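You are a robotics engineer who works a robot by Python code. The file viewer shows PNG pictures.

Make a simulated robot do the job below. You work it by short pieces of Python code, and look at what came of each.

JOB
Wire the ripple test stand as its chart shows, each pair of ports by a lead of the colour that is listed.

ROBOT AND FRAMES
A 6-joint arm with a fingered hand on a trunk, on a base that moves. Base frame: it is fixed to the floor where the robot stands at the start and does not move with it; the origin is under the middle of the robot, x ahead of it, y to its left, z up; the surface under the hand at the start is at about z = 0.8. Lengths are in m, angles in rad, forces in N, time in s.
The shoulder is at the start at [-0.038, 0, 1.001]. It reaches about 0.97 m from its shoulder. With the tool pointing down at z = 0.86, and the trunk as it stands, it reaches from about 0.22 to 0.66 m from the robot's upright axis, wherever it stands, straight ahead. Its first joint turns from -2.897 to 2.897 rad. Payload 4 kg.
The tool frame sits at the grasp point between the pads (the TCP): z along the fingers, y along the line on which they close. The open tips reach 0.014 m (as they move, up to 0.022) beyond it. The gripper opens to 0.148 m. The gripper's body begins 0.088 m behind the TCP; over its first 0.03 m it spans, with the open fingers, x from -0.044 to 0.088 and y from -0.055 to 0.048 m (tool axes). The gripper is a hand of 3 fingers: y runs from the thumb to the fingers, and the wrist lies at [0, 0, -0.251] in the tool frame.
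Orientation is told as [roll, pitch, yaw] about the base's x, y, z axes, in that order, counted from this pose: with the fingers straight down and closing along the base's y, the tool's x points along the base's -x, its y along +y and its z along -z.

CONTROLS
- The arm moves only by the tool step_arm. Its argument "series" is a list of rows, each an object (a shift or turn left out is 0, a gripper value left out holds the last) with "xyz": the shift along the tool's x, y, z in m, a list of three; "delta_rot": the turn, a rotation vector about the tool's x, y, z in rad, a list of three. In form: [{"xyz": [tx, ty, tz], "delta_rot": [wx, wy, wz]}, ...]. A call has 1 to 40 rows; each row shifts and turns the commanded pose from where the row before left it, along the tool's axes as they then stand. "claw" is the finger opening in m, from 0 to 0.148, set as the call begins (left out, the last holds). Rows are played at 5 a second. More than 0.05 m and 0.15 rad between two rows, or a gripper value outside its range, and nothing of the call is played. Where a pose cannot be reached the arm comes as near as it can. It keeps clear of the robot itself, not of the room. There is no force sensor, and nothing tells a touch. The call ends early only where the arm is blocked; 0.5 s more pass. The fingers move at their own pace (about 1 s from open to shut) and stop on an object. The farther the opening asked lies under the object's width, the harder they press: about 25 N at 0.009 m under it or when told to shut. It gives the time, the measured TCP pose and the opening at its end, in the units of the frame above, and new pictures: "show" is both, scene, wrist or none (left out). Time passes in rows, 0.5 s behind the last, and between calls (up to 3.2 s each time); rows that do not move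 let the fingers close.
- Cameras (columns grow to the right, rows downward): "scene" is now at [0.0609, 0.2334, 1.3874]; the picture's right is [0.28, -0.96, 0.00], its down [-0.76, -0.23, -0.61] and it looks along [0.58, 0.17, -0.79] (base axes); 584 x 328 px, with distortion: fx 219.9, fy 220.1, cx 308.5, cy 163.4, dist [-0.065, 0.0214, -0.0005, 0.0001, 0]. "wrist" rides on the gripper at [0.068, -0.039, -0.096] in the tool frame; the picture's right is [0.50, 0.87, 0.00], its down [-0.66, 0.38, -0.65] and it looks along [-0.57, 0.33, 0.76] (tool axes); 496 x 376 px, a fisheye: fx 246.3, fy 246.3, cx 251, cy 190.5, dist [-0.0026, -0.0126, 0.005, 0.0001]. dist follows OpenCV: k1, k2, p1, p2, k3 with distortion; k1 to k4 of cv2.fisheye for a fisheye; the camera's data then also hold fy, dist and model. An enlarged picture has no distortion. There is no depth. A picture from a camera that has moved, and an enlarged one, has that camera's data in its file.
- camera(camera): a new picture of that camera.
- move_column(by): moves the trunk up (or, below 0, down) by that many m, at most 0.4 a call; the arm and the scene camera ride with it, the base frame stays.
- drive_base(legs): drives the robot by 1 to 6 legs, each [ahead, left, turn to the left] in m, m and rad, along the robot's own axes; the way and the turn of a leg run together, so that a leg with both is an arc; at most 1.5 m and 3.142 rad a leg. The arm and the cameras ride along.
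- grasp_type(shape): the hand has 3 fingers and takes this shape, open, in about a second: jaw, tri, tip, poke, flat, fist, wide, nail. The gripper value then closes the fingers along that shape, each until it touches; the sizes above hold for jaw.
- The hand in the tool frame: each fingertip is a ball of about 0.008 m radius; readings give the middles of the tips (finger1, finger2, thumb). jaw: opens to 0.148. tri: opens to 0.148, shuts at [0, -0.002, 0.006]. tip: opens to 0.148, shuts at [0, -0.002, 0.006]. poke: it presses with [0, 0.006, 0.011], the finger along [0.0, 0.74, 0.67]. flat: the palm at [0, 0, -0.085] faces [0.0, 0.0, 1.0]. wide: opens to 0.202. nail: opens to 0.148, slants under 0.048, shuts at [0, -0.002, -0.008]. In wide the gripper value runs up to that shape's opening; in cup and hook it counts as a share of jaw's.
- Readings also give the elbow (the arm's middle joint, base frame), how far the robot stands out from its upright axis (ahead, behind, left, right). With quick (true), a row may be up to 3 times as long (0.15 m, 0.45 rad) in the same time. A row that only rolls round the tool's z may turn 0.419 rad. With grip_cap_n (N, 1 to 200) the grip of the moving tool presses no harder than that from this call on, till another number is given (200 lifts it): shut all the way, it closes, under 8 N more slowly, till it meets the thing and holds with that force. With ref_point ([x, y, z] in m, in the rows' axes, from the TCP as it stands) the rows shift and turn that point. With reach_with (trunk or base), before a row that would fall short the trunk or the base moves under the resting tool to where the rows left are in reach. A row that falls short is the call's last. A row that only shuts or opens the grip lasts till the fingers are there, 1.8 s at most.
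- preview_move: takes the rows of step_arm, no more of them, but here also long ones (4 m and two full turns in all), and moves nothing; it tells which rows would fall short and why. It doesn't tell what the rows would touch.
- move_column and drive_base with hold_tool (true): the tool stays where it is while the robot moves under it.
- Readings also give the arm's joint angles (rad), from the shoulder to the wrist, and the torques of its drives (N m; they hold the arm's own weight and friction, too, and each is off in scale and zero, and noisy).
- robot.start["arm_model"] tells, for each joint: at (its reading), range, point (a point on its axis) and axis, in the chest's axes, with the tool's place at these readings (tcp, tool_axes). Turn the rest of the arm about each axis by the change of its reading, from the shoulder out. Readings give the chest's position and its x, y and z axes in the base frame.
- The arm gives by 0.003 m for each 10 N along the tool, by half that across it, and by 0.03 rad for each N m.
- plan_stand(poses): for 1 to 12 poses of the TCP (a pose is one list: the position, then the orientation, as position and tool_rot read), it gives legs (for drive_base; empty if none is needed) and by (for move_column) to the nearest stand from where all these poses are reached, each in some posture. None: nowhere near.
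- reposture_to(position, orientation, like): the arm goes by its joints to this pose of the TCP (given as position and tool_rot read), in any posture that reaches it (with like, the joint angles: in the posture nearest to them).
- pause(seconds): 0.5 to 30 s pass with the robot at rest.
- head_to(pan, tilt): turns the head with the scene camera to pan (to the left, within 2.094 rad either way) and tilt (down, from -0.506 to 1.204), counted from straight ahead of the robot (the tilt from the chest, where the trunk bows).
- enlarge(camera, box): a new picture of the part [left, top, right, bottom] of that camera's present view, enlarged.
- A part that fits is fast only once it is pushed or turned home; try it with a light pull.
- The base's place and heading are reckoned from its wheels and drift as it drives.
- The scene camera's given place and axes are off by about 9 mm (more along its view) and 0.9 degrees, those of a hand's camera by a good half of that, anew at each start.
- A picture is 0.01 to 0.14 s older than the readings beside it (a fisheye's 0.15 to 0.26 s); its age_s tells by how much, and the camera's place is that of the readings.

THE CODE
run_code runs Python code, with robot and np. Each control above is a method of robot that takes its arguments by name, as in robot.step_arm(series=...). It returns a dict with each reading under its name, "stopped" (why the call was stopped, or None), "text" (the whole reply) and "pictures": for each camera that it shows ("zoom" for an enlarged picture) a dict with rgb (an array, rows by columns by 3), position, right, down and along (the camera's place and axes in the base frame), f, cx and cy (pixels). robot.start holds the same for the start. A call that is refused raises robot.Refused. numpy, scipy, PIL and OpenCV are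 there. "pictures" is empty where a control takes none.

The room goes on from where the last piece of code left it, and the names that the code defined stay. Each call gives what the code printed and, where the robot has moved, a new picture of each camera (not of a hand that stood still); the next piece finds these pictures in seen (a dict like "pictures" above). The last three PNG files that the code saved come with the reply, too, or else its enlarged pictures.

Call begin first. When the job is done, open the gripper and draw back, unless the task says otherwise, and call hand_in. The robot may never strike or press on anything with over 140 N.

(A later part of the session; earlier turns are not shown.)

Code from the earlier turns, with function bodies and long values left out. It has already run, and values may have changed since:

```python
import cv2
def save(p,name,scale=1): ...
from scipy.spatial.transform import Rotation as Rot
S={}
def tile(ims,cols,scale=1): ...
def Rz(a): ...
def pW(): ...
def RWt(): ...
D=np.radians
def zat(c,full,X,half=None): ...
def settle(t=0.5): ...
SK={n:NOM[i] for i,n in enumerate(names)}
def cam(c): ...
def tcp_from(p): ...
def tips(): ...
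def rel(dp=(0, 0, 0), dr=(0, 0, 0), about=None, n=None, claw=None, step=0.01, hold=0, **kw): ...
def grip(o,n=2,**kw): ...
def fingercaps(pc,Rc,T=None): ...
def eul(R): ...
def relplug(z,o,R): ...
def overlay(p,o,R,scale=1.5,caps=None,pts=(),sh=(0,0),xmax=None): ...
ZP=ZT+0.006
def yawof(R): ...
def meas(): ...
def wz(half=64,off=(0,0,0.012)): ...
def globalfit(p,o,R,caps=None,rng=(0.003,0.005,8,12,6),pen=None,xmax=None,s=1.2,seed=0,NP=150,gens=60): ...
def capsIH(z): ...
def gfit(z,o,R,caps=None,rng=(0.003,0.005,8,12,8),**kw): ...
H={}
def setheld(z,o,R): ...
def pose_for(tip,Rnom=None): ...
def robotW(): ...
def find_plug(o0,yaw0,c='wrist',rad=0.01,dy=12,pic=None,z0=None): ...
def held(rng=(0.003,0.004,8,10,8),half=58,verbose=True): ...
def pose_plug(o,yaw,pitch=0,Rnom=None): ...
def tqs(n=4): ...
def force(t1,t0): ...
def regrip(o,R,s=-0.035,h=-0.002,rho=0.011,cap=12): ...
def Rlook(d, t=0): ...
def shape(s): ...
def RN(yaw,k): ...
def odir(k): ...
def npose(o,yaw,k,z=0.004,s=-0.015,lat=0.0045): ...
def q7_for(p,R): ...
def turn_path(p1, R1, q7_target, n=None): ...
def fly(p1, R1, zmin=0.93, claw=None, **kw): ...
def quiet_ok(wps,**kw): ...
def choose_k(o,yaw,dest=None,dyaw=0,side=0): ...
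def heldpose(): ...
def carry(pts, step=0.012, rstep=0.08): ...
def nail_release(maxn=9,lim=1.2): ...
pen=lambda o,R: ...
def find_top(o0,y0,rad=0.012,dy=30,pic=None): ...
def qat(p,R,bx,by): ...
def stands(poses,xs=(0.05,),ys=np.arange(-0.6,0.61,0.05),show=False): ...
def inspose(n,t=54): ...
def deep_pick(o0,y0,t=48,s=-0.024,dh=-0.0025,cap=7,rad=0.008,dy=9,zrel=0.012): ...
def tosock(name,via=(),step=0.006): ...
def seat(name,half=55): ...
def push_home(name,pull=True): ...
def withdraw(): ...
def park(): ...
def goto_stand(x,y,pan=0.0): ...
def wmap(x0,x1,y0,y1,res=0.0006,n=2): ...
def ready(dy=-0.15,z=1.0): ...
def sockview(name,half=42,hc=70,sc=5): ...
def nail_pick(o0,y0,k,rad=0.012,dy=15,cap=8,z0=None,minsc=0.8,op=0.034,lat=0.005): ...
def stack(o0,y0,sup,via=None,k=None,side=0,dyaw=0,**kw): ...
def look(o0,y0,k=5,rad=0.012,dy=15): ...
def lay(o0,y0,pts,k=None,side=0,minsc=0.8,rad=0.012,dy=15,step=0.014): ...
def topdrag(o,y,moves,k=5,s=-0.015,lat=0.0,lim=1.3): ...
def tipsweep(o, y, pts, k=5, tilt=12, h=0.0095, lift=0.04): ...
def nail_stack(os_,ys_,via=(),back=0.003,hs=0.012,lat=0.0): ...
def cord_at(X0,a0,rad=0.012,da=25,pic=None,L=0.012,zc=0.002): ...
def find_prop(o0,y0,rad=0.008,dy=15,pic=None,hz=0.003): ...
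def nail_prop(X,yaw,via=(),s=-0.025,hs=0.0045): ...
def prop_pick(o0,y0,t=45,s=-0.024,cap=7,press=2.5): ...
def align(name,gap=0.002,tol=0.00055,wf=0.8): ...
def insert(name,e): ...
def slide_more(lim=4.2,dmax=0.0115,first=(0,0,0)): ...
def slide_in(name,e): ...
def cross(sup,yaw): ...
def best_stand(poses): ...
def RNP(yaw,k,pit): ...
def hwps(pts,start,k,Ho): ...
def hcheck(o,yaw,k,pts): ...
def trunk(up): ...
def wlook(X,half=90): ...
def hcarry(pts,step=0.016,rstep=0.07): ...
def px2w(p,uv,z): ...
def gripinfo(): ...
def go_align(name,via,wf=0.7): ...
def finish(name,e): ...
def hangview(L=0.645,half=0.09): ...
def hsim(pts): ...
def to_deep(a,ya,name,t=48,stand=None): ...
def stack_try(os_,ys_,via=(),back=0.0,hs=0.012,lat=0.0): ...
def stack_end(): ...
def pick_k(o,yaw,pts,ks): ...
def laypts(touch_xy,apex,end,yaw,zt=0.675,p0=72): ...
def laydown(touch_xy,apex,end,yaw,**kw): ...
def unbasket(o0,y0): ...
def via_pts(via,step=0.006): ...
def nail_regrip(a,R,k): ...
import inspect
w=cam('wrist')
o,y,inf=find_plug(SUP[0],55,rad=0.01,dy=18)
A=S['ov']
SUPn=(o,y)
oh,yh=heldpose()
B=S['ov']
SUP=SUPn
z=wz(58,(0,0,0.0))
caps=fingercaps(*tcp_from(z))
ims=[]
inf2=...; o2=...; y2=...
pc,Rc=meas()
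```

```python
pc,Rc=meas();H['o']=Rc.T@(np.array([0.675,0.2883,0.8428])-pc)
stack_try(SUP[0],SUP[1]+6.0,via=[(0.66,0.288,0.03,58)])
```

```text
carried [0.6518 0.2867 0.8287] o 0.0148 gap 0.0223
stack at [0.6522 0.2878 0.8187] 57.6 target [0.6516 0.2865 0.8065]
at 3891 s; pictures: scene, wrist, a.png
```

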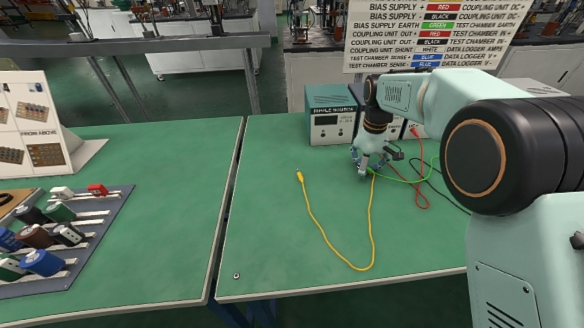

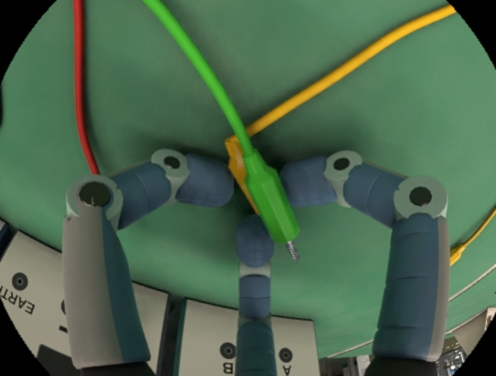

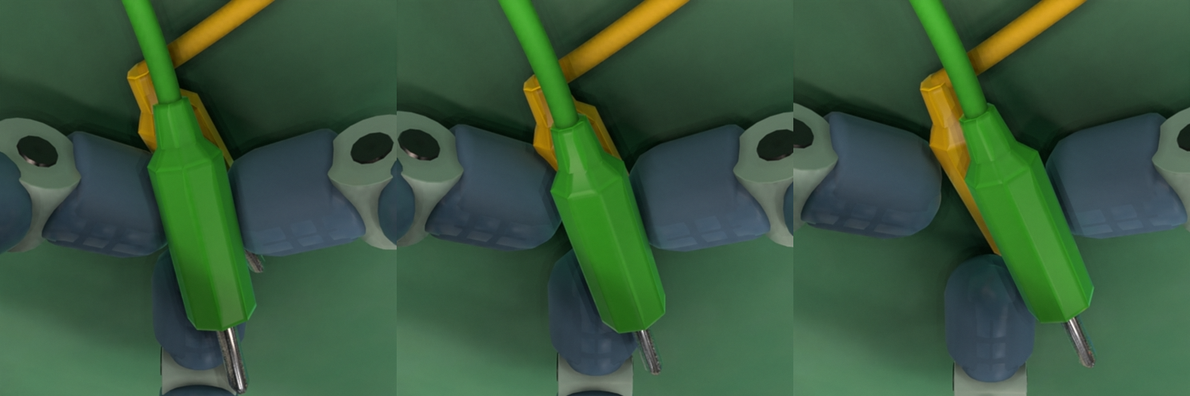

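```python
z=wz(70,(0,0,0.0));caps=fingercaps(*tcp_from(z));ims=[]
o,y=S['st']
for dz in (0.0,0.004):
    o2,y2,inf2=find_plug(o,48,z0=o[2]+dz,rad=0.012,dy=15,pic=z)
    a,R,sc=globalfit(z,o2,Rz(D(y2)),caps,rng=(0.003,0.005,6,14,30),NP=120,gens=50)
    print(dz,o2,round(y2,1),inf2,'->',a,np.round(eul(R),1),round(sc,2));ims.append(overlay(z,a,R,1,caps))
im=z['rgb'].copy();ims.append(overlay(z,SUP[0],Rz(D(SUP[1])),1,None))
save(tile(ims,3),'a.png')
pc,Rc=meas();print(pc+tips()@Rc.T)
```

```text
0.0 [0.6481 0.2905 0.8187] 49.6 {'sc': np.float64(1.19), 'dz': np.float64(0.5), 'pitch': np.float64(-0.1)} -> [0.6471 0.2907 0.8229] [ 17.  -10.7  52. ] 1.54
0.004 [0.6457 0.2893 0.8227] 49.9 {'sc': np.float64(1.18), 'dz': np.float64(0.3), 'pitch': np.float64(-1.4)} -> [0.6471 0.2908 0.8229] [ 17.  -11.1  52. ] 1.55
[[0.6322 0.287  0.8098]
 [0.6673 0.2856 0.8095]
 [0.6492 0.2565 0.8099]]
at 3891 s; pictures: a.png
```

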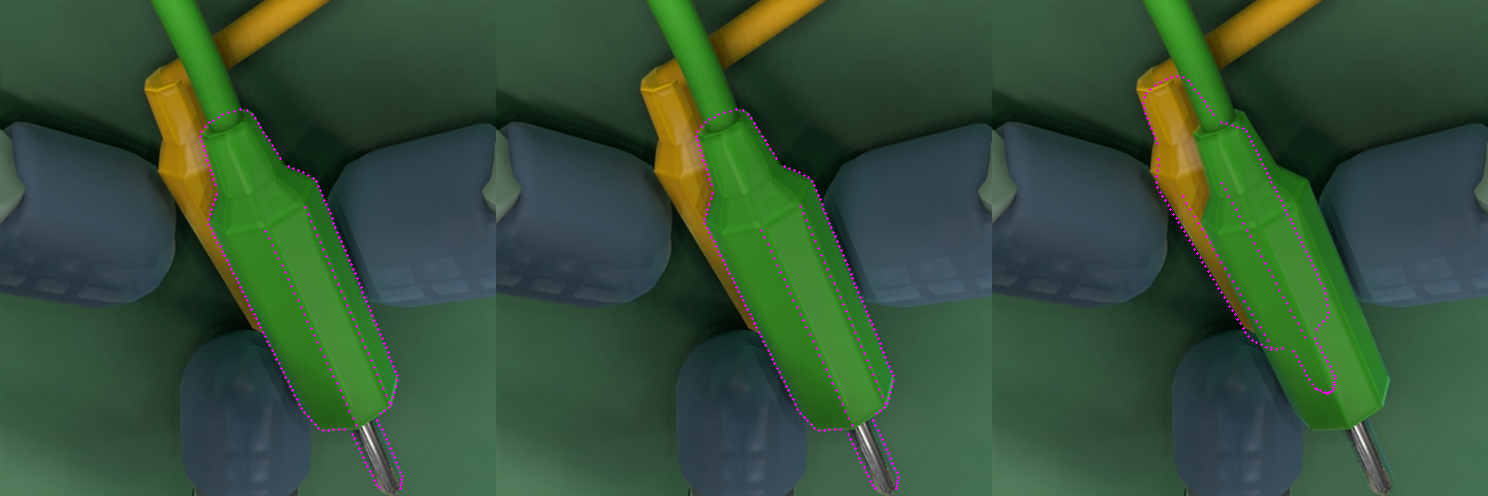

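```python
def fit_top(o,y,half=70,dy=15):
    z=wz(half,(0,0,0.0));caps=fingercaps(*tcp_from(z))
    o2,y2,inf2=find_plug(o,y,z0=ZP+0.013,rad=0.012,dy=dy,pic=z)
    a,R,sc=globalfit(z,o2,Rz(D(y2)),caps,rng=(0.003,0.005,6,14,30),NP=120,gens=50)
    Rs=Rz(D(SUP[1]));c=a-0.015*R[:,0];d=Rs.T@(c-(SUP[0]-0.015*Rs[:,0]))
    print('top',a,np.round(eul(R),1),round(sc,2),'centre vs support s,lat,h',np.round(d*1000,1));return a,R,overlay(z,a,R,1,caps)
ims=[]
rel([0,0,0.004],step=0.001);settle();a,R,im=fit_top(a,52);ims.append(im)
rel([0,0,0.004],step=0.001);settle();a,R,im=fit_top(a,52);ims.append(im)
save(tile(ims,2),'a.png')
```

```text
top [0.6496 0.289  0.8223] [-9.5 -8.3 49.4] 1.66 centre vs support s,lat,h [ 0.9  3.8 13.6]
top [0.6518 0.2881 0.8219] [-4.4 -7.3 48.7] 1.62 centre vs support s,lat,h [ 1.4  1.7 13.5]
at 3894 s; pictures: scene, wrist, a.png
```

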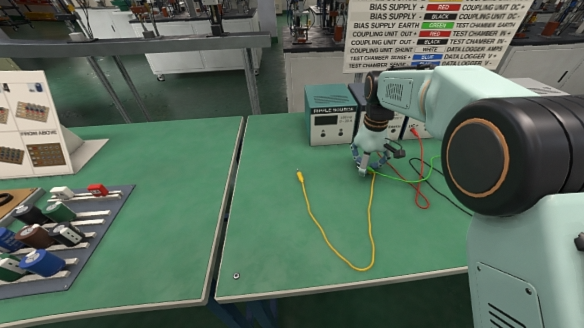

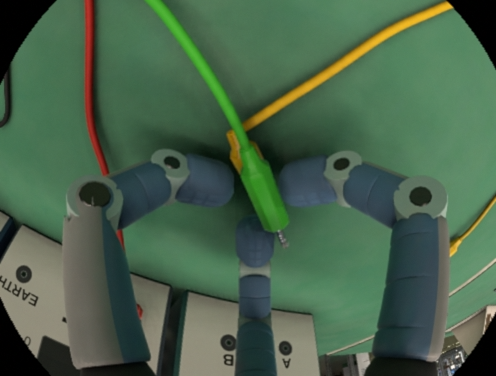

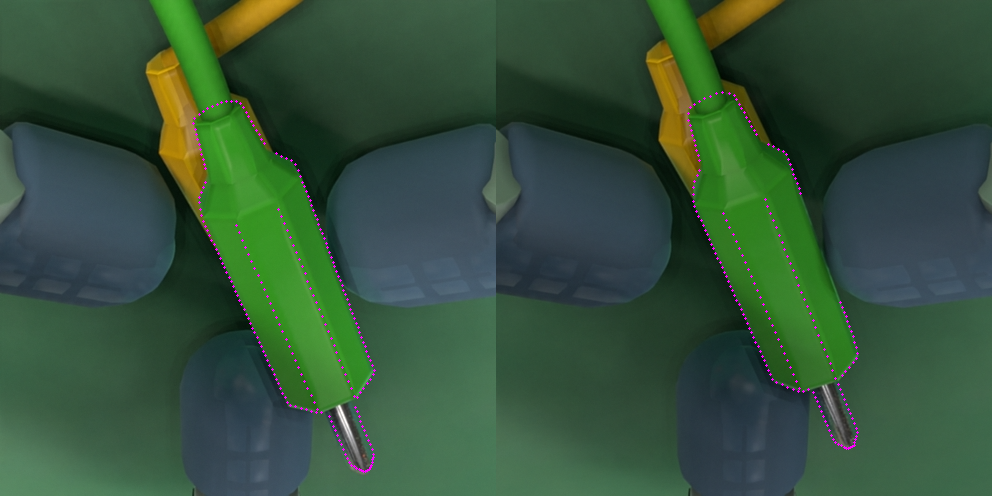

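```python
Rs=Rz(D(SUP[1]));ims=[]
rel(-0.0012*Rs[:,1]+[0,0,0.001],step=0.001);settle();a,R,im=fit_top(a,50);ims.append(im)
grip(0.029,3);settle(1);a,R,im=fit_top(a,50);ims.append(im)
save(tile(ims,2),'a.png');pc,Rc=meas();print(pc+tips()@Rc.T)
```

```text
top [0.6524 0.2861 0.8216] [ 1.2 -5.7 45.9] 1.67 centre vs support s,lat,h [ 0.2  0.7 13.6]
top [0.6503 0.2878 0.822 ] [-7.8 -7.1 49. ] 1.63 centre vs support s,lat,h [ 0.3  2.6 13.7]
[[0.6311 0.2871 0.8178]
 [0.6689 0.2855 0.8181]
 [0.6488 0.2539 0.8186]]
at 3898 s; pictures: scene, wrist, a.png
```

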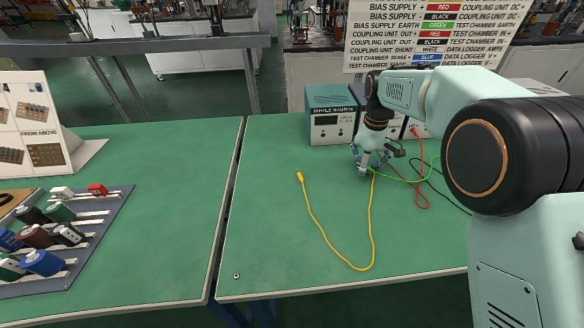

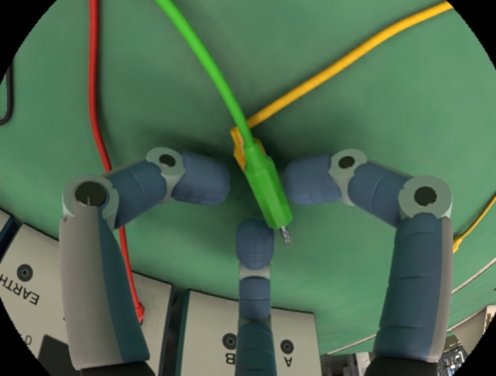

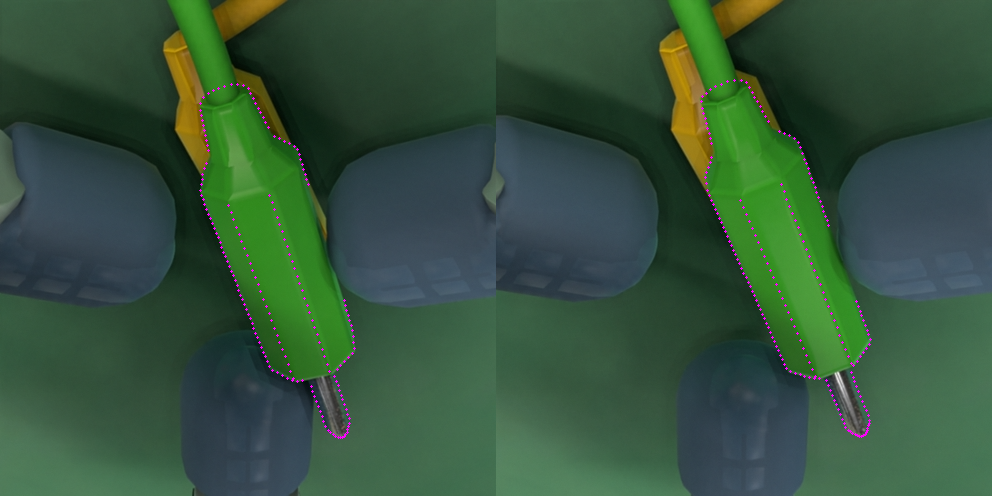

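```python
ims=[]
for i in range(4):
    rel(0.0015*Rs[:,1],step=0.001);settle(0.7);a,R,im=fit_top(a,yawof(R));ims.append(im)
    c=a-0.028*R[:,0];lr=(Rs.T@(c-SUP[0]))[1];print('rear lat',round(lr*1000,1))
    if abs(lr)>0.0038: break
save(tile(ims,4),'a.png',0.8);pc,Rc=meas();print(pc+tips()@Rc.T)
```

```text
top [0.651  0.2893 0.8216] [21.9 -6.2 48.9] 1.48 centre vs support s,lat,h [ 1.9  3.  13.5]
rear lat 3.6
top [0.6493 0.2901 0.8199] [ 2.8 -4.6 49.9] 1.57 centre vs support s,lat,h [ 1.4  4.6 12.2]
rear lat 5.0
[[0.628  0.2864 0.8209]
 [0.6672 0.2858 0.8204]
 [0.6472 0.2541 0.821 ]]
at 3900 s; pictures: scene, wrist, a.png
```

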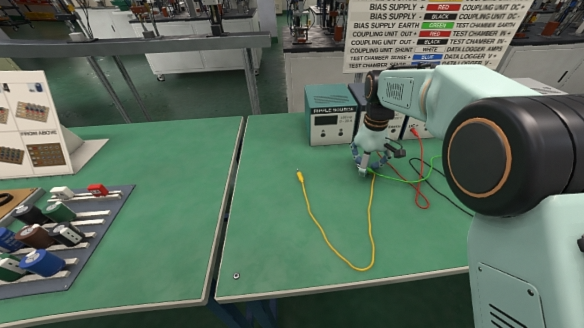

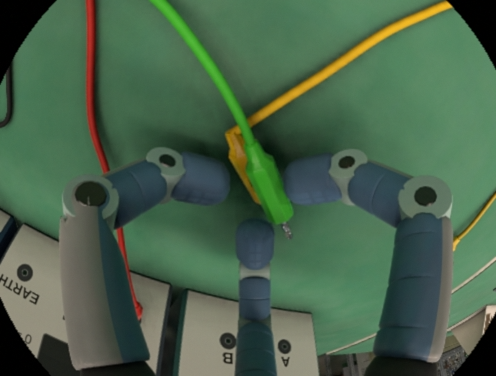

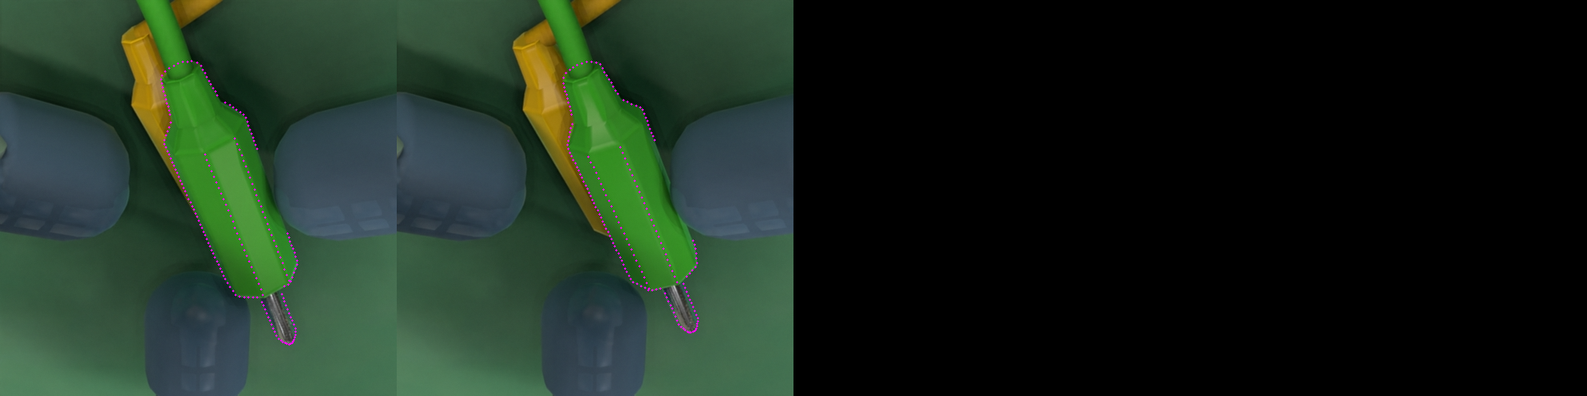

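```python
print(pW())
rel([0,0,0.8158-pW()[2]],step=0.001)
nail_regrip(a,R,5)
oh,yh=heldpose();z=wz(70,(0,0,0.0));caps=fingercaps(*tcp_from(z));ims=[]
pc,Rc=meas();T=pc+tips()@Rc.T;print(T)
o2,y2,inf2=find_plug(oh,yh,z0=T[:,2].mean()+0.002,rad=0.01,dy=12,pic=z)
a,R,sc=globalfit(z,o2,Rz(D(y2)),caps,rng=(0.003,0.005,6,14,30),NP=120,gens=50)
print(oh,yh,o2,round(y2,1),inf2,'->',a,np.round(eul(R),1),round(sc,2));save(overlay(z,a,R,1,caps),'a.png')
```

```text
[0.6481 0.2764 0.8129]
shift [-5.5 -1.1  0. ] -8.2
gap 0.0110 0.0
[[0.6363 0.2807 0.8313]
 [0.6482 0.2784 0.8313]
 [0.6412 0.2688 0.8328]]
[0.6499 0.2882 0.8288] 49.9524659364189 [0.6455 0.2818 0.8338] 36.8 {'sc': np.float64(0.46), 'dz': np.float64(-0.1), 'pitch': np.float64(-0.1)} -> [0.639  0.2812 0.835 ] [-16.4  -1.1  37.9] 0.54
at 3909 s; pictures: scene, wrist, a.png
```

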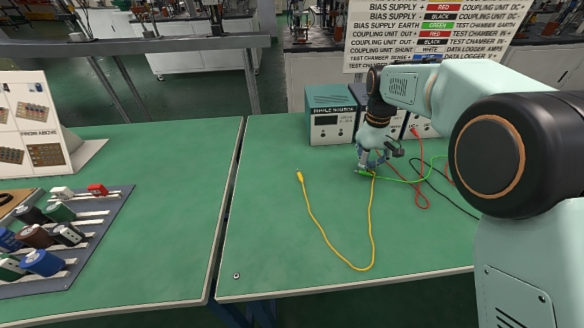

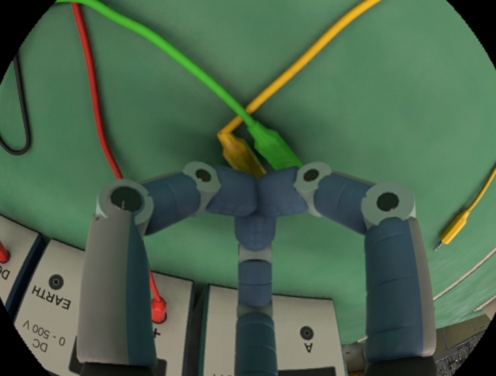

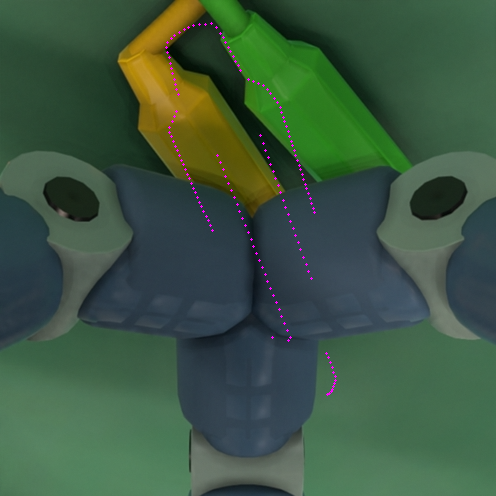

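```python
S.pop('yawu',None)
rel([0,0,0.035],step=0.008);grip(0.075,grip_cap_n=200);settle()
og,yg,inf=find_plug([0.638,0.297],58,rad=0.012,dy=15);print(og,yg,inf);A=S['ov']
o,y,inf=find_plug(SUP[0],SUP[1],rad=0.006,dy=9);print(o,y,inf);SUP=(o,y)
save(tile([A,S['ov']],2),'a.png');save(wmap(0.5,0.78,0.05,0.4),'b.png')
```

```text
[0.6386 0.2989 0.8065] 58.704289097505104 {'sc': np.float64(1.55), 'dz': np.float64(-0.2), 'pitch': np.float64(0.8)}
[0.6523 0.2833 0.8065] 50.061431403266575 {'sc': np.float64(1.74), 'dz': np.float64(-0.1), 'pitch': np.float64(0.2)}
at 3912 s; pictures: scene, wrist, a.png, b.png
```

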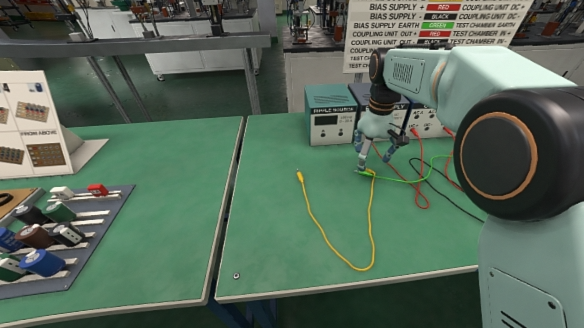

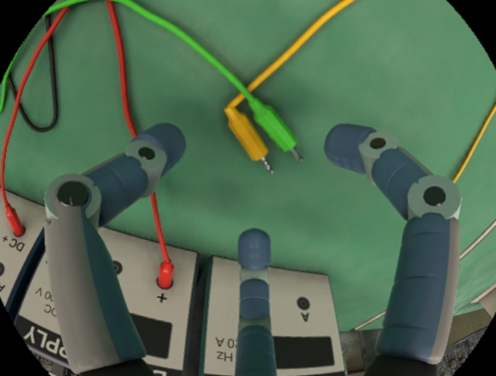

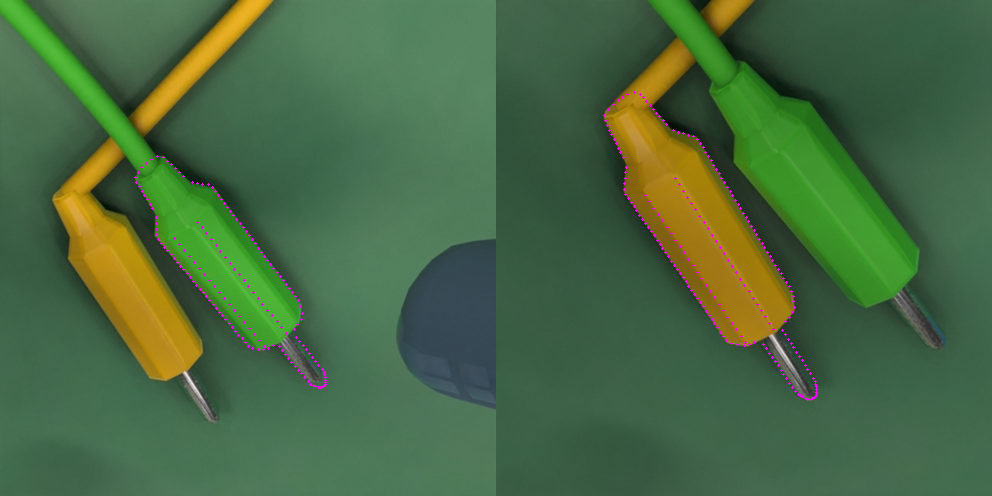

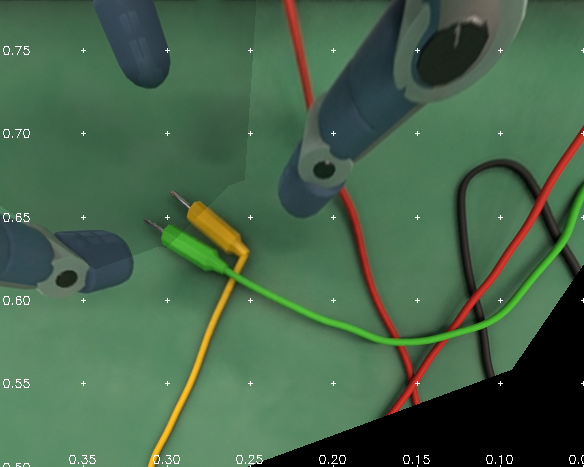

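```python
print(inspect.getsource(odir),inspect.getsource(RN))
def tipdir(phi):
    # (frame yaw,k) whose single finger stands out along phi, nearest to the present hand
    best=None
    for k in range(6):
        y=phi-90*odir(k)[1] if True else 0
        eo=RN(y,k)@odir(k)[0];d=np.degrees(np.arctan2(eo[1],eo[0]))
        if abs((d-phi+180)%360-180)>5: y=y+180
        ang=np.linalg.norm(Rot.from_matrix(RN(y,k)@RWt().T).as_rotvec())
        if best is None or ang<best[0]-1e-3: best=(ang,y,k)
    return best
def sweepW(pts,phi,h=0.0088,**kw):
    ang,y,k=tipdir(phi);print('turn',round(np.degrees(ang)),y,k);Rp=Rz(D(y))
    tipsweep([0,0,0],y,[tuple((Rp.T@np.array([p[0],p[1],0]))[:2]) for p in pts],k=k,h=h,**kw)
Rg=Rz(D(yg));mid=(og+SUP[0])/2;u=Rz(D(54.4))[:,0];v=Rz(D(54.4))[:,1]
pts=[mid+0.022*u,mid+0.008*u,mid-0.016*u+0.003*v,mid-0.018*u+0.026*v]
print(np.round(pts,4),tipdir(54))
sweepW(pts,54)
save(wmap(0.5,0.78,0.1,0.42),'b.png');save(S['pre'],'a.png')
```

```text
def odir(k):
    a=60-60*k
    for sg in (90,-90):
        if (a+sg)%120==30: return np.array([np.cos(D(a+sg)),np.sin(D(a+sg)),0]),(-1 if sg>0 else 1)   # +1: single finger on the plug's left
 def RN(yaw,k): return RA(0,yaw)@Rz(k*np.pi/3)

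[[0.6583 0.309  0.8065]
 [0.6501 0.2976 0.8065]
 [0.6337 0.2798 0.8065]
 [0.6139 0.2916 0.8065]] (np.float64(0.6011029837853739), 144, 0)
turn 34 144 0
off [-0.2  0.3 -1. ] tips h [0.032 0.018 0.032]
at 3923 s; pictures: scene, wrist, b.png, a.png
```

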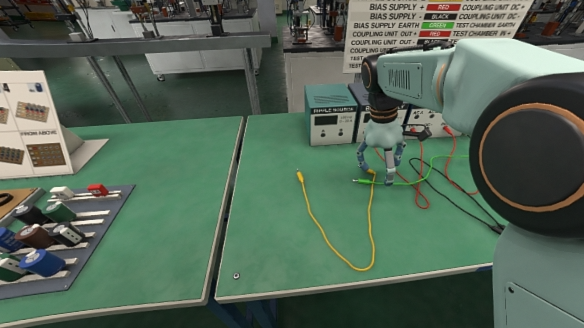

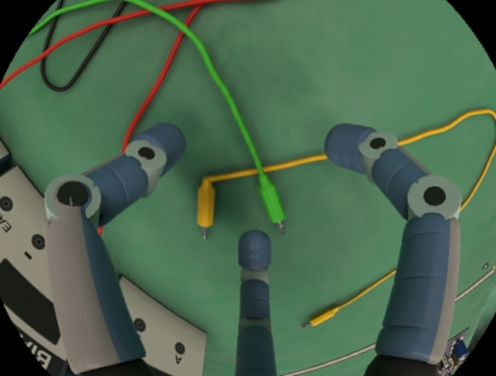

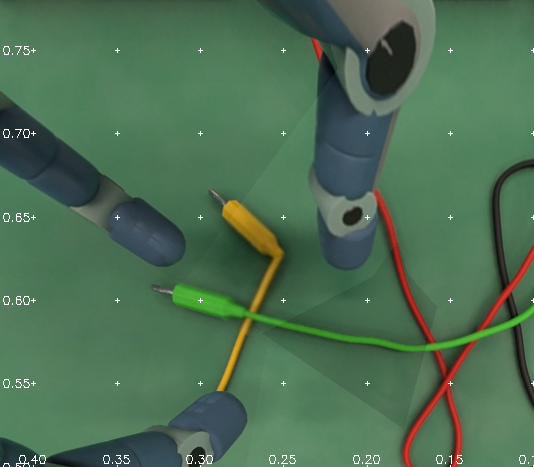

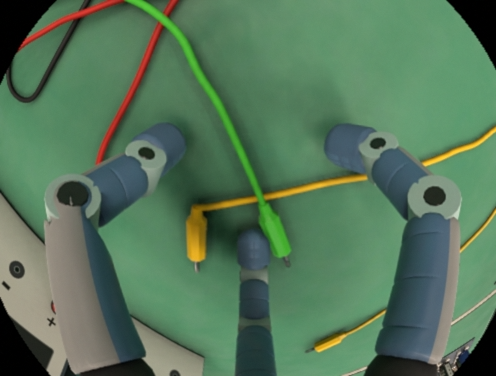

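```python
o,y,inf=find_plug([0.656,0.284],48,rad=0.008,dy=12);print(o,y,inf);SUP=(o,y)
o,y=nail_pick([0.603,0.316,ZP],78,5);S['yawu']=y
carry([(o[0],o[1],0.03,y),(0.665,0.29,0.05,55),(0.668,0.295,0.035,SUP[1]),(SUP[0][0],SUP[0][1],0.03,SUP[1])],step=0.008)
def fit_nail():
    oh,yh=heldpose();z=wz(70,(0,0,0.0));caps=fingercaps(*tcp_from(z));pc,Rc=meas();T=pc+tips()@Rc.T
    o2,y2,inf2=find_plug(oh,yh,z0=oh[2]+0.001,rad=0.008,dy=12,pic=z)
    a,R,sc=globalfit(z,o2,Rz(D(y2)),caps,rng=(0.003,0.005,6,14,30),NP=120,gens=50)
    print('H',oh,round(yh,1),'tips z',T[:,2].mean().round(4),'tcp z',pc[2].round(4),'fit',a,np.round(eul(R),1),round(sc,2));return a,R,overlay(z,a,R,1,caps)
a,R,im=fit_nail();save(tile([S['ovp'],im],2),'a.png');save(wmap(0.5,0.78,0.0,0.42),'b.png')
```

```text
[0.6529 0.2811 0.8065] 47.16237266848226 {'sc': np.float64(1.8), 'dz': np.float64(-0.1), 'pitch': np.float64(-0.2)}
found [0.6019 0.3117 0.8065] 74.1 {'sc': np.float64(1.61), 'dz': np.float64(0.3), 'pitch': np.float64(0.6)}
touch z -0.0016 o 0.0116 gap 0.0207 [0.0137 0.0093 0.0129]
carried [0.6507 0.2815 0.8363] o 0.0114 gap 0.0207
H [0.6507 0.2815 0.8363] 47.7 tips z 0.8382 tcp z 0.8287 fit [0.6519 0.2794 0.8377] [-0.1  1.5 44.1] 1.38
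at 3944 s; pictures: scene, wrist, a.png, b.png
```

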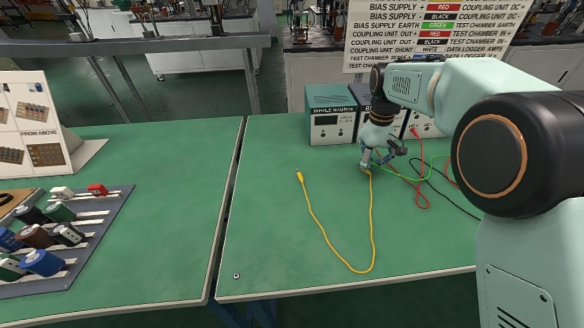

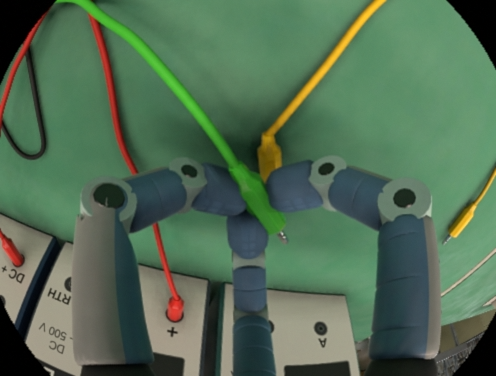

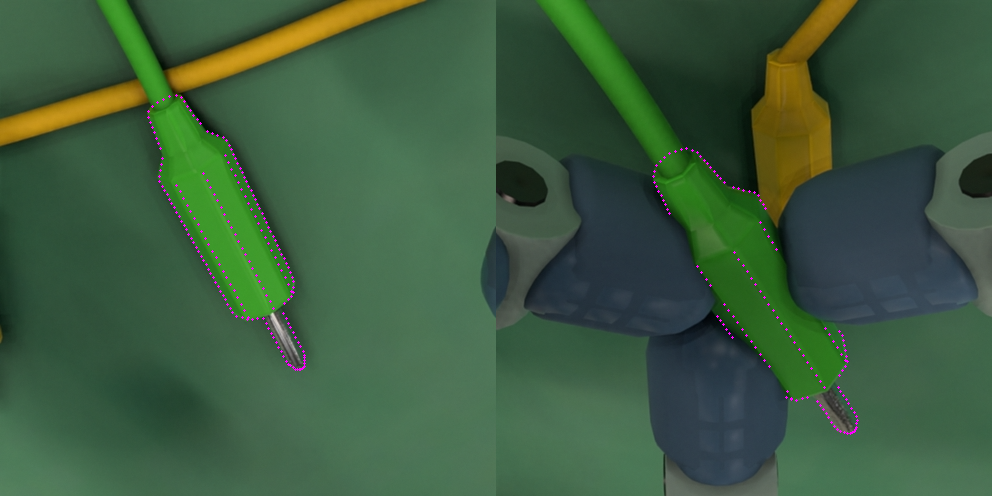

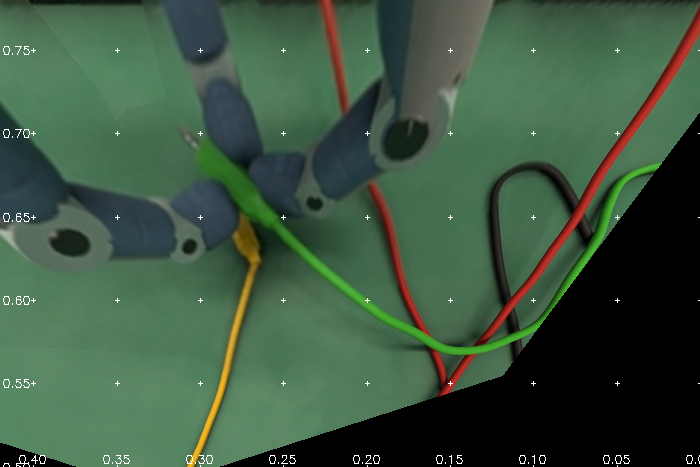

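```python
carry([(0.685,0.272,0.04,45)],step=0.008)
o,y,inf=find_plug([0.662,0.283],24,rad=0.012,dy=18);print(o,y,inf);SUP=(o,y)
save(S['ov'],'a.png');save(wmap(0.5,0.78,0.0,0.42),'b.png')
```

```text
carried [0.6854 0.2714 0.8464] o 0.0108 gap 0.0207
[0.6593 0.2844 0.8065] 23.908656575400745 {'sc': np.float64(2.05), 'dz': np.float64(0.4), 'pitch': np.float64(0.1)}
at 3946 s; pictures: scene, wrist, a.png, b.png
```

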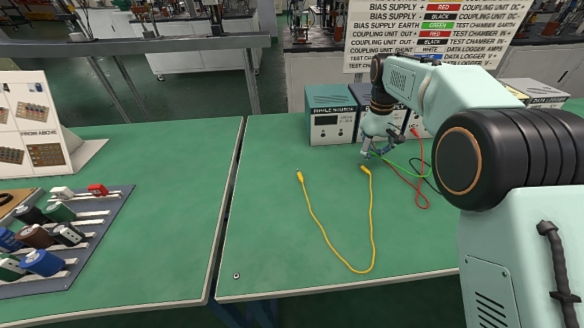

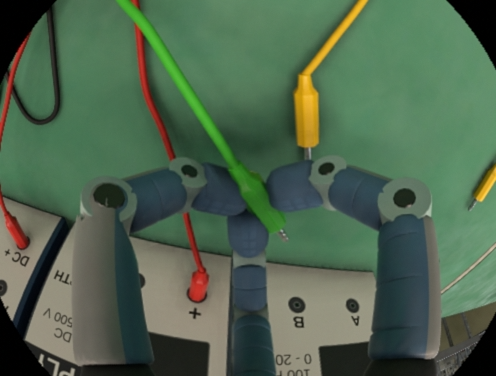

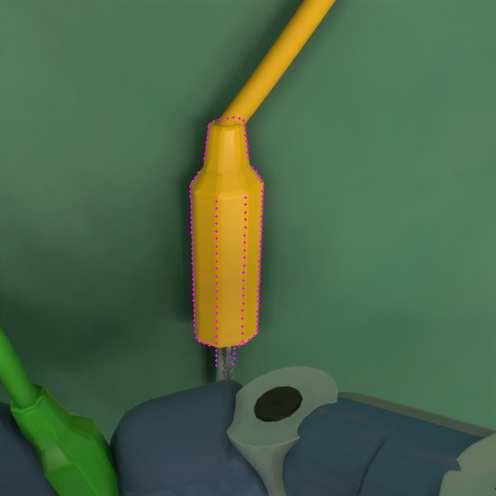

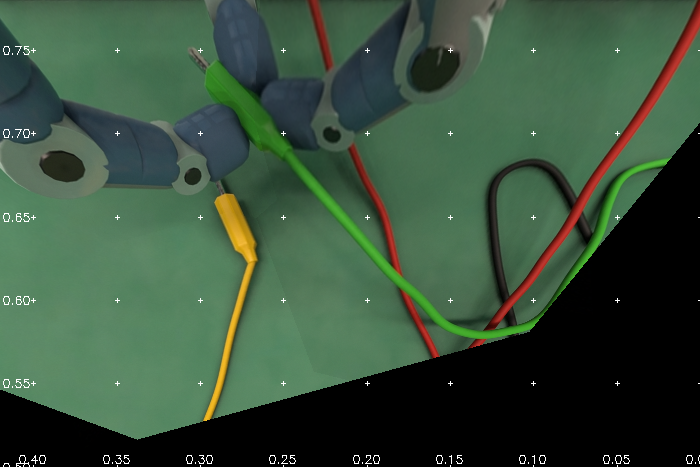

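```python
c=SUP[0]-0.021*Rz(D(SUP[1]))[:,0];tg=c+0.022*Rz(D(43))[:,0]
tg2=tg+np.array([-0.0007,0.0015,0])   # plug sits ~2 mm right of H in the grip
stack_try(tg2,46)
a,R,im=fit_top(tg,44);save(im,'b.png');pc,Rc=meas();print(pc+tips()@Rc.T)
```

```text
carried [0.6545 0.2909 0.8283] o 0.0108 gap 0.0207
stack at [0.6556 0.2907 0.8166] 45.8 target [0.6555 0.2924 0.8065]
top [0.6538 0.2959 0.8186] [ 0.9  0.5 49.6] 1.5 centre vs support s,lat,h [ 1.1  6.4 12.2]
[[0.6317 0.2917 0.8156]
 [0.6662 0.2818 0.8156]
 [0.6404 0.2572 0.8146]]
at 3960 s; pictures: scene, wrist, a.png, b.png
```

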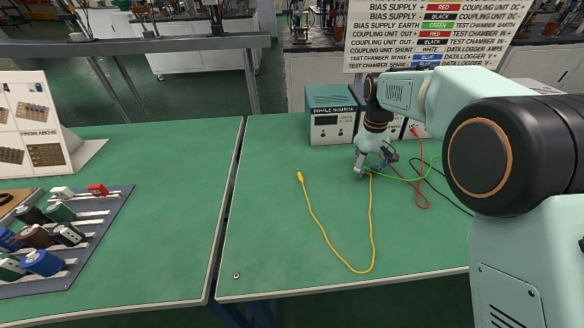

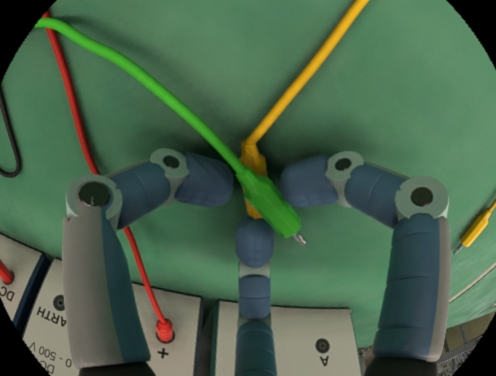

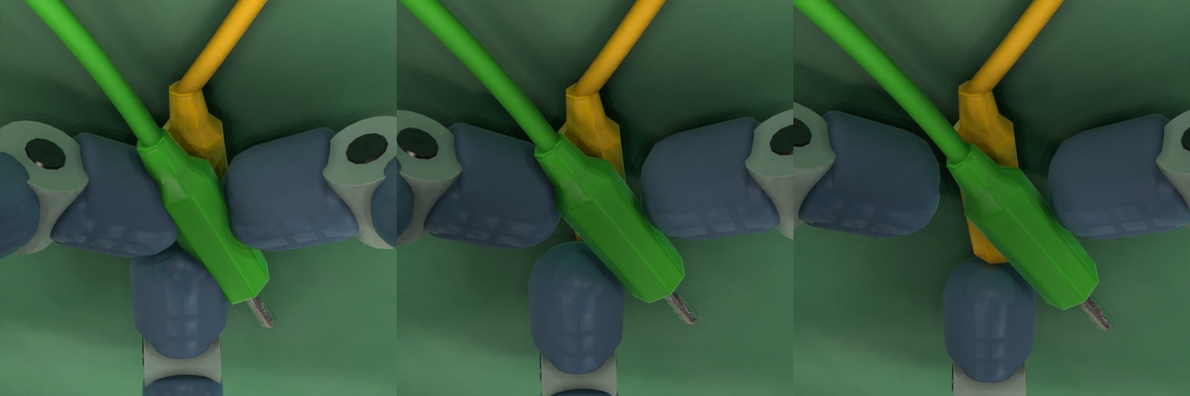

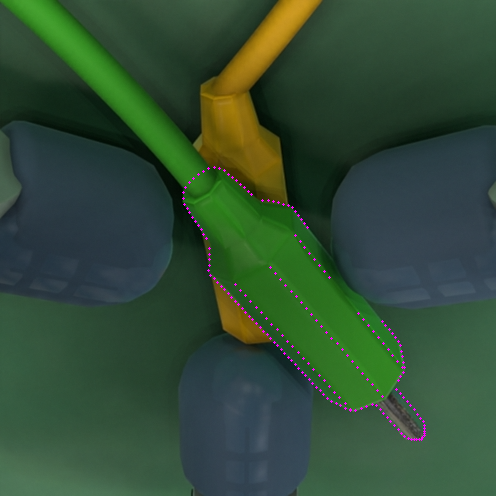

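```python
Rg=Rz(D(yawof(R)));ims=[]
rel([0,0,0.002],step=0.001);rel(-0.002*Rg[:,1],step=0.001);settle();a,R,im=fit_top(a,yawof(R));ims.append(im)
grip(0.029,3);settle(1);a,R,im=fit_top(a,yawof(R));ims.append(im)
rel(0.0015*Rg[:,1],step=0.001);settle(1);a,R,im=fit_top(a,yawof(R));ims.append(im)
save(tile(ims,3),'a.png',0.8)
```

```text
top [0.6547 0.2942 0.8189] [ 6.   0.1 49.1] 1.52 centre vs support s,lat,h [ 1.1  4.5 12.5]
top [0.654  0.2947 0.8186] [ 0.5  0.3 49.4] 1.5 centre vs support s,lat,h [ 0.8  5.2 12.2]
top [0.6541 0.2961 0.8188] [ 0.8 -0.1 49.4] 1.58 centre vs support s,lat,h [ 1.5  6.4 12.3]
at 3966 s; pictures: scene, wrist, a.png
```

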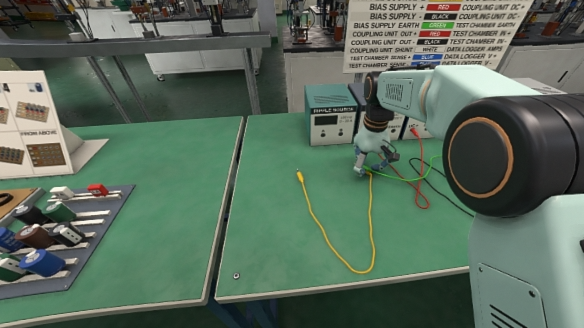

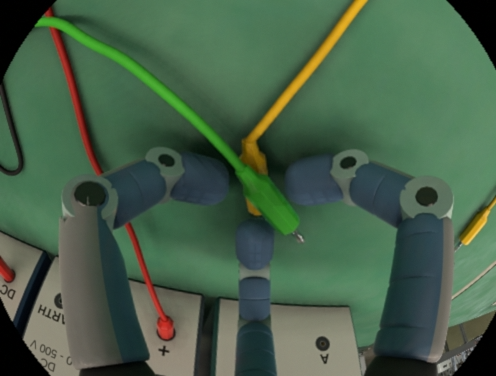

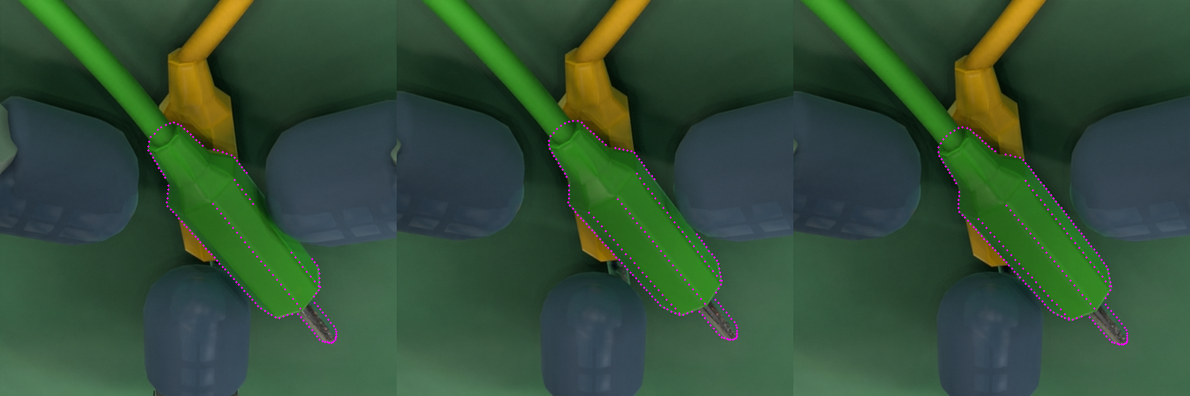

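```python
S['st']=(a,yawof(R));a,ya=stack_end()
to_deep(a,ya,'BE');print(robotW())
```

```text
top [0.6546 0.2953 0.8189] [ 0.4 -0.  49.6] sc 1.58
[[1.81, 0.06, 0.5], [1.61, 0.06, 0.45], [1.51, 0.0, 0.45], [1.43, 0.06, 0.55]]
robot [ 0.0648  0.503  -0.0012] [0.532, 0.312, 0.343, 0.26]
reloc ['A', 'B', 'BM', 'BE', 'DCM'] d mm [-2.1 -0.1 -0. ] yaw -0.0028 rms 0.17 robot [0.066  0.5012 0.0016]
[0.066  0.5012 0.0016]
at 3984 s; pictures: scene, wrist, b.png
```

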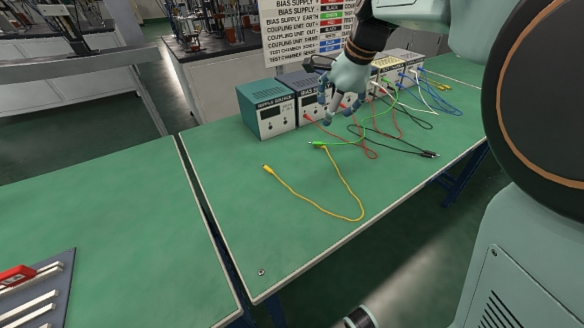

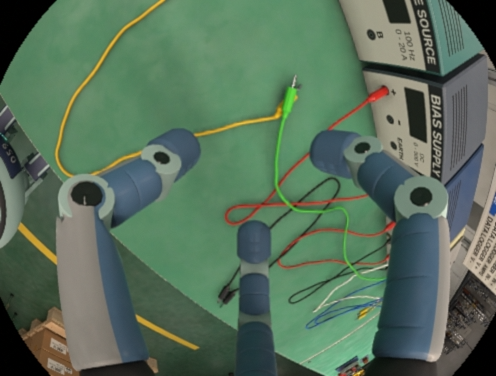

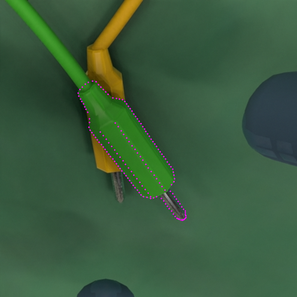

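```python
sc=deep_pick(a,ya,dh=-0.004);print(gripinfo())
```

```text
top [0.6552 0.2949 0.8181] [-3.2  0.5 49.1] sc 1.75
around z 0.8226 tiph [0.0295 0.013  0.0116] rho [0.0148 0.0142 0.0159] tz [0.0053 0.0054 0.0061] o 0.0179 tq [-18.69, -6.33] 0.37 tilt 48.0
closed z 0.8229 tiph [0.0292 0.0142 0.0138] rho [0.0131 0.0138 0.013 ] tz [0.0044 0.0051 0.0053] o 0.013 tq [-18.75, -5.78] 0.29 tilt 48.0
held [0.6551 0.2934 0.8339] [19.7  6.5 40.3] sc 0.31 side s,y,h [-21.1 -12.6  -3.2 -23.2   7.3 -11.7] top [-10.8   4.6   6.5] o 0.0131
(np.float64(-0.0033987682443568524), np.float64(-0.025303860588980077))
at 4001 s; pictures: scene, wrist, a.png
```

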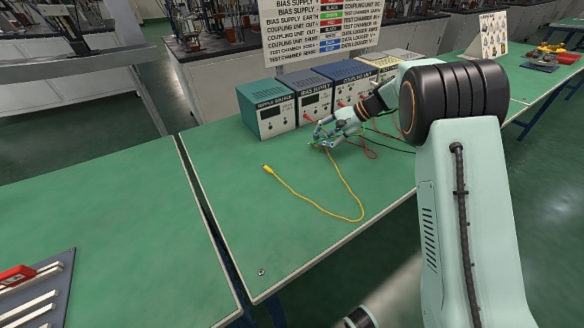

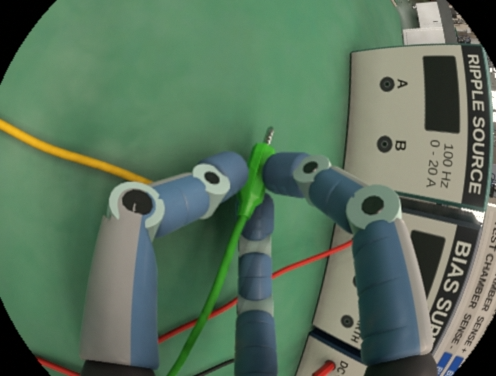

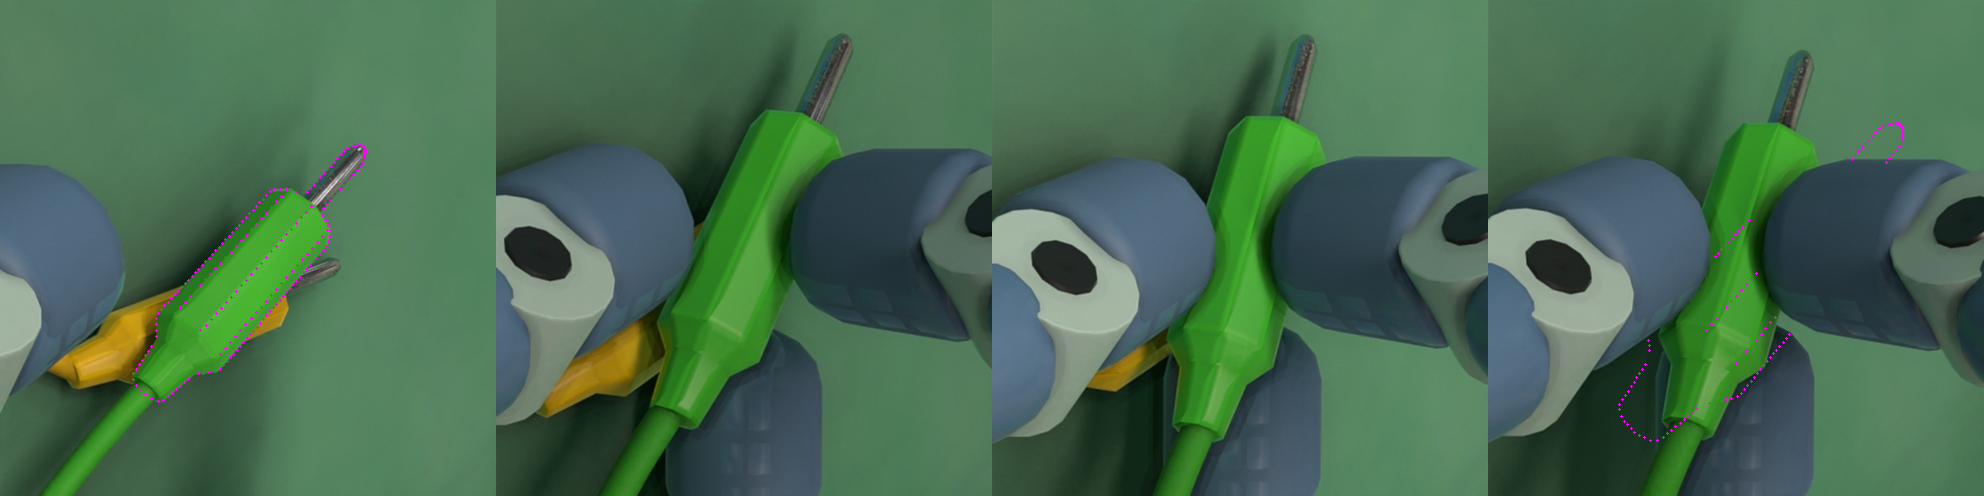

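```python
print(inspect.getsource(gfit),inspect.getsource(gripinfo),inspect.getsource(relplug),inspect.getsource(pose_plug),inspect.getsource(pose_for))
z=wz(58);pc,Rc=tcp_from(z);caps=capsIH(z);o0=pc+Rc@H['o'];R0=Rc@H['R'];res=[]
for dy in (10,20,30):
    c=o0-0.024*R0[:,0];R1=Rz(D(dy))@R0;o1=c+0.024*R1[:,0]
    o,R,sc=gfit(z,o1,R1,caps,rng=(0.005,0.005,10,14,30));res.append((sc,o,R));print(dy,o,np.round(eul(R),1),sc)
sc,o,R=max(res,key=lambda x:x[0]);setheld(z,o,R);o,R,sc=held();print(gripinfo())
s=cam('scene');zs=zat('scene',s,np.array([0.64,0.28,0.815]),25)
save(tile([S['ov'],zs],2),'a.png')
```

```text
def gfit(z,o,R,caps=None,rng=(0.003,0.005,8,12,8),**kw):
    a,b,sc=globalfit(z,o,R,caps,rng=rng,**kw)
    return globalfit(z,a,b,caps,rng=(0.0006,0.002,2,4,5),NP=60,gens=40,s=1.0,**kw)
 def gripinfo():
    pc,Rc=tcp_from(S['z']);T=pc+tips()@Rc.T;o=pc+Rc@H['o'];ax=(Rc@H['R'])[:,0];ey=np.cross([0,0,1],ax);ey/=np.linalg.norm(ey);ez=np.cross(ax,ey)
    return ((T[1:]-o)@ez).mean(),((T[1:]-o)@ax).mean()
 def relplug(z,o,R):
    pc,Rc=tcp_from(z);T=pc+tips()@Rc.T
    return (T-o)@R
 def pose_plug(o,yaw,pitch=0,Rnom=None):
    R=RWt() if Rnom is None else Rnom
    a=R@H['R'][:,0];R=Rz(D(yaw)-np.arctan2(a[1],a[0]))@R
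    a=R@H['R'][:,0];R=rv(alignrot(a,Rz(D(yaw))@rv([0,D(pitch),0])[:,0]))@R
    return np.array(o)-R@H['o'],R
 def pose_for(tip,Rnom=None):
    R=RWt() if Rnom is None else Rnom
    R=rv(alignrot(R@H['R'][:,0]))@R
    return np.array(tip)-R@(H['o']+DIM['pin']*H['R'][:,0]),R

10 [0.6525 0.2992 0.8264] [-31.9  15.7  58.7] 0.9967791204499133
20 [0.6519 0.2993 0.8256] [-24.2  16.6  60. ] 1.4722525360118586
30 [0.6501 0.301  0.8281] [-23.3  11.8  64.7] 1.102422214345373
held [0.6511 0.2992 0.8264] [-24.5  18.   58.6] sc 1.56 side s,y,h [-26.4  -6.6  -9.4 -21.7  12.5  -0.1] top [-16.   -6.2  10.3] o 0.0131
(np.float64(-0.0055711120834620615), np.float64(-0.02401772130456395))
at 4001 s; pictures: a.png
```

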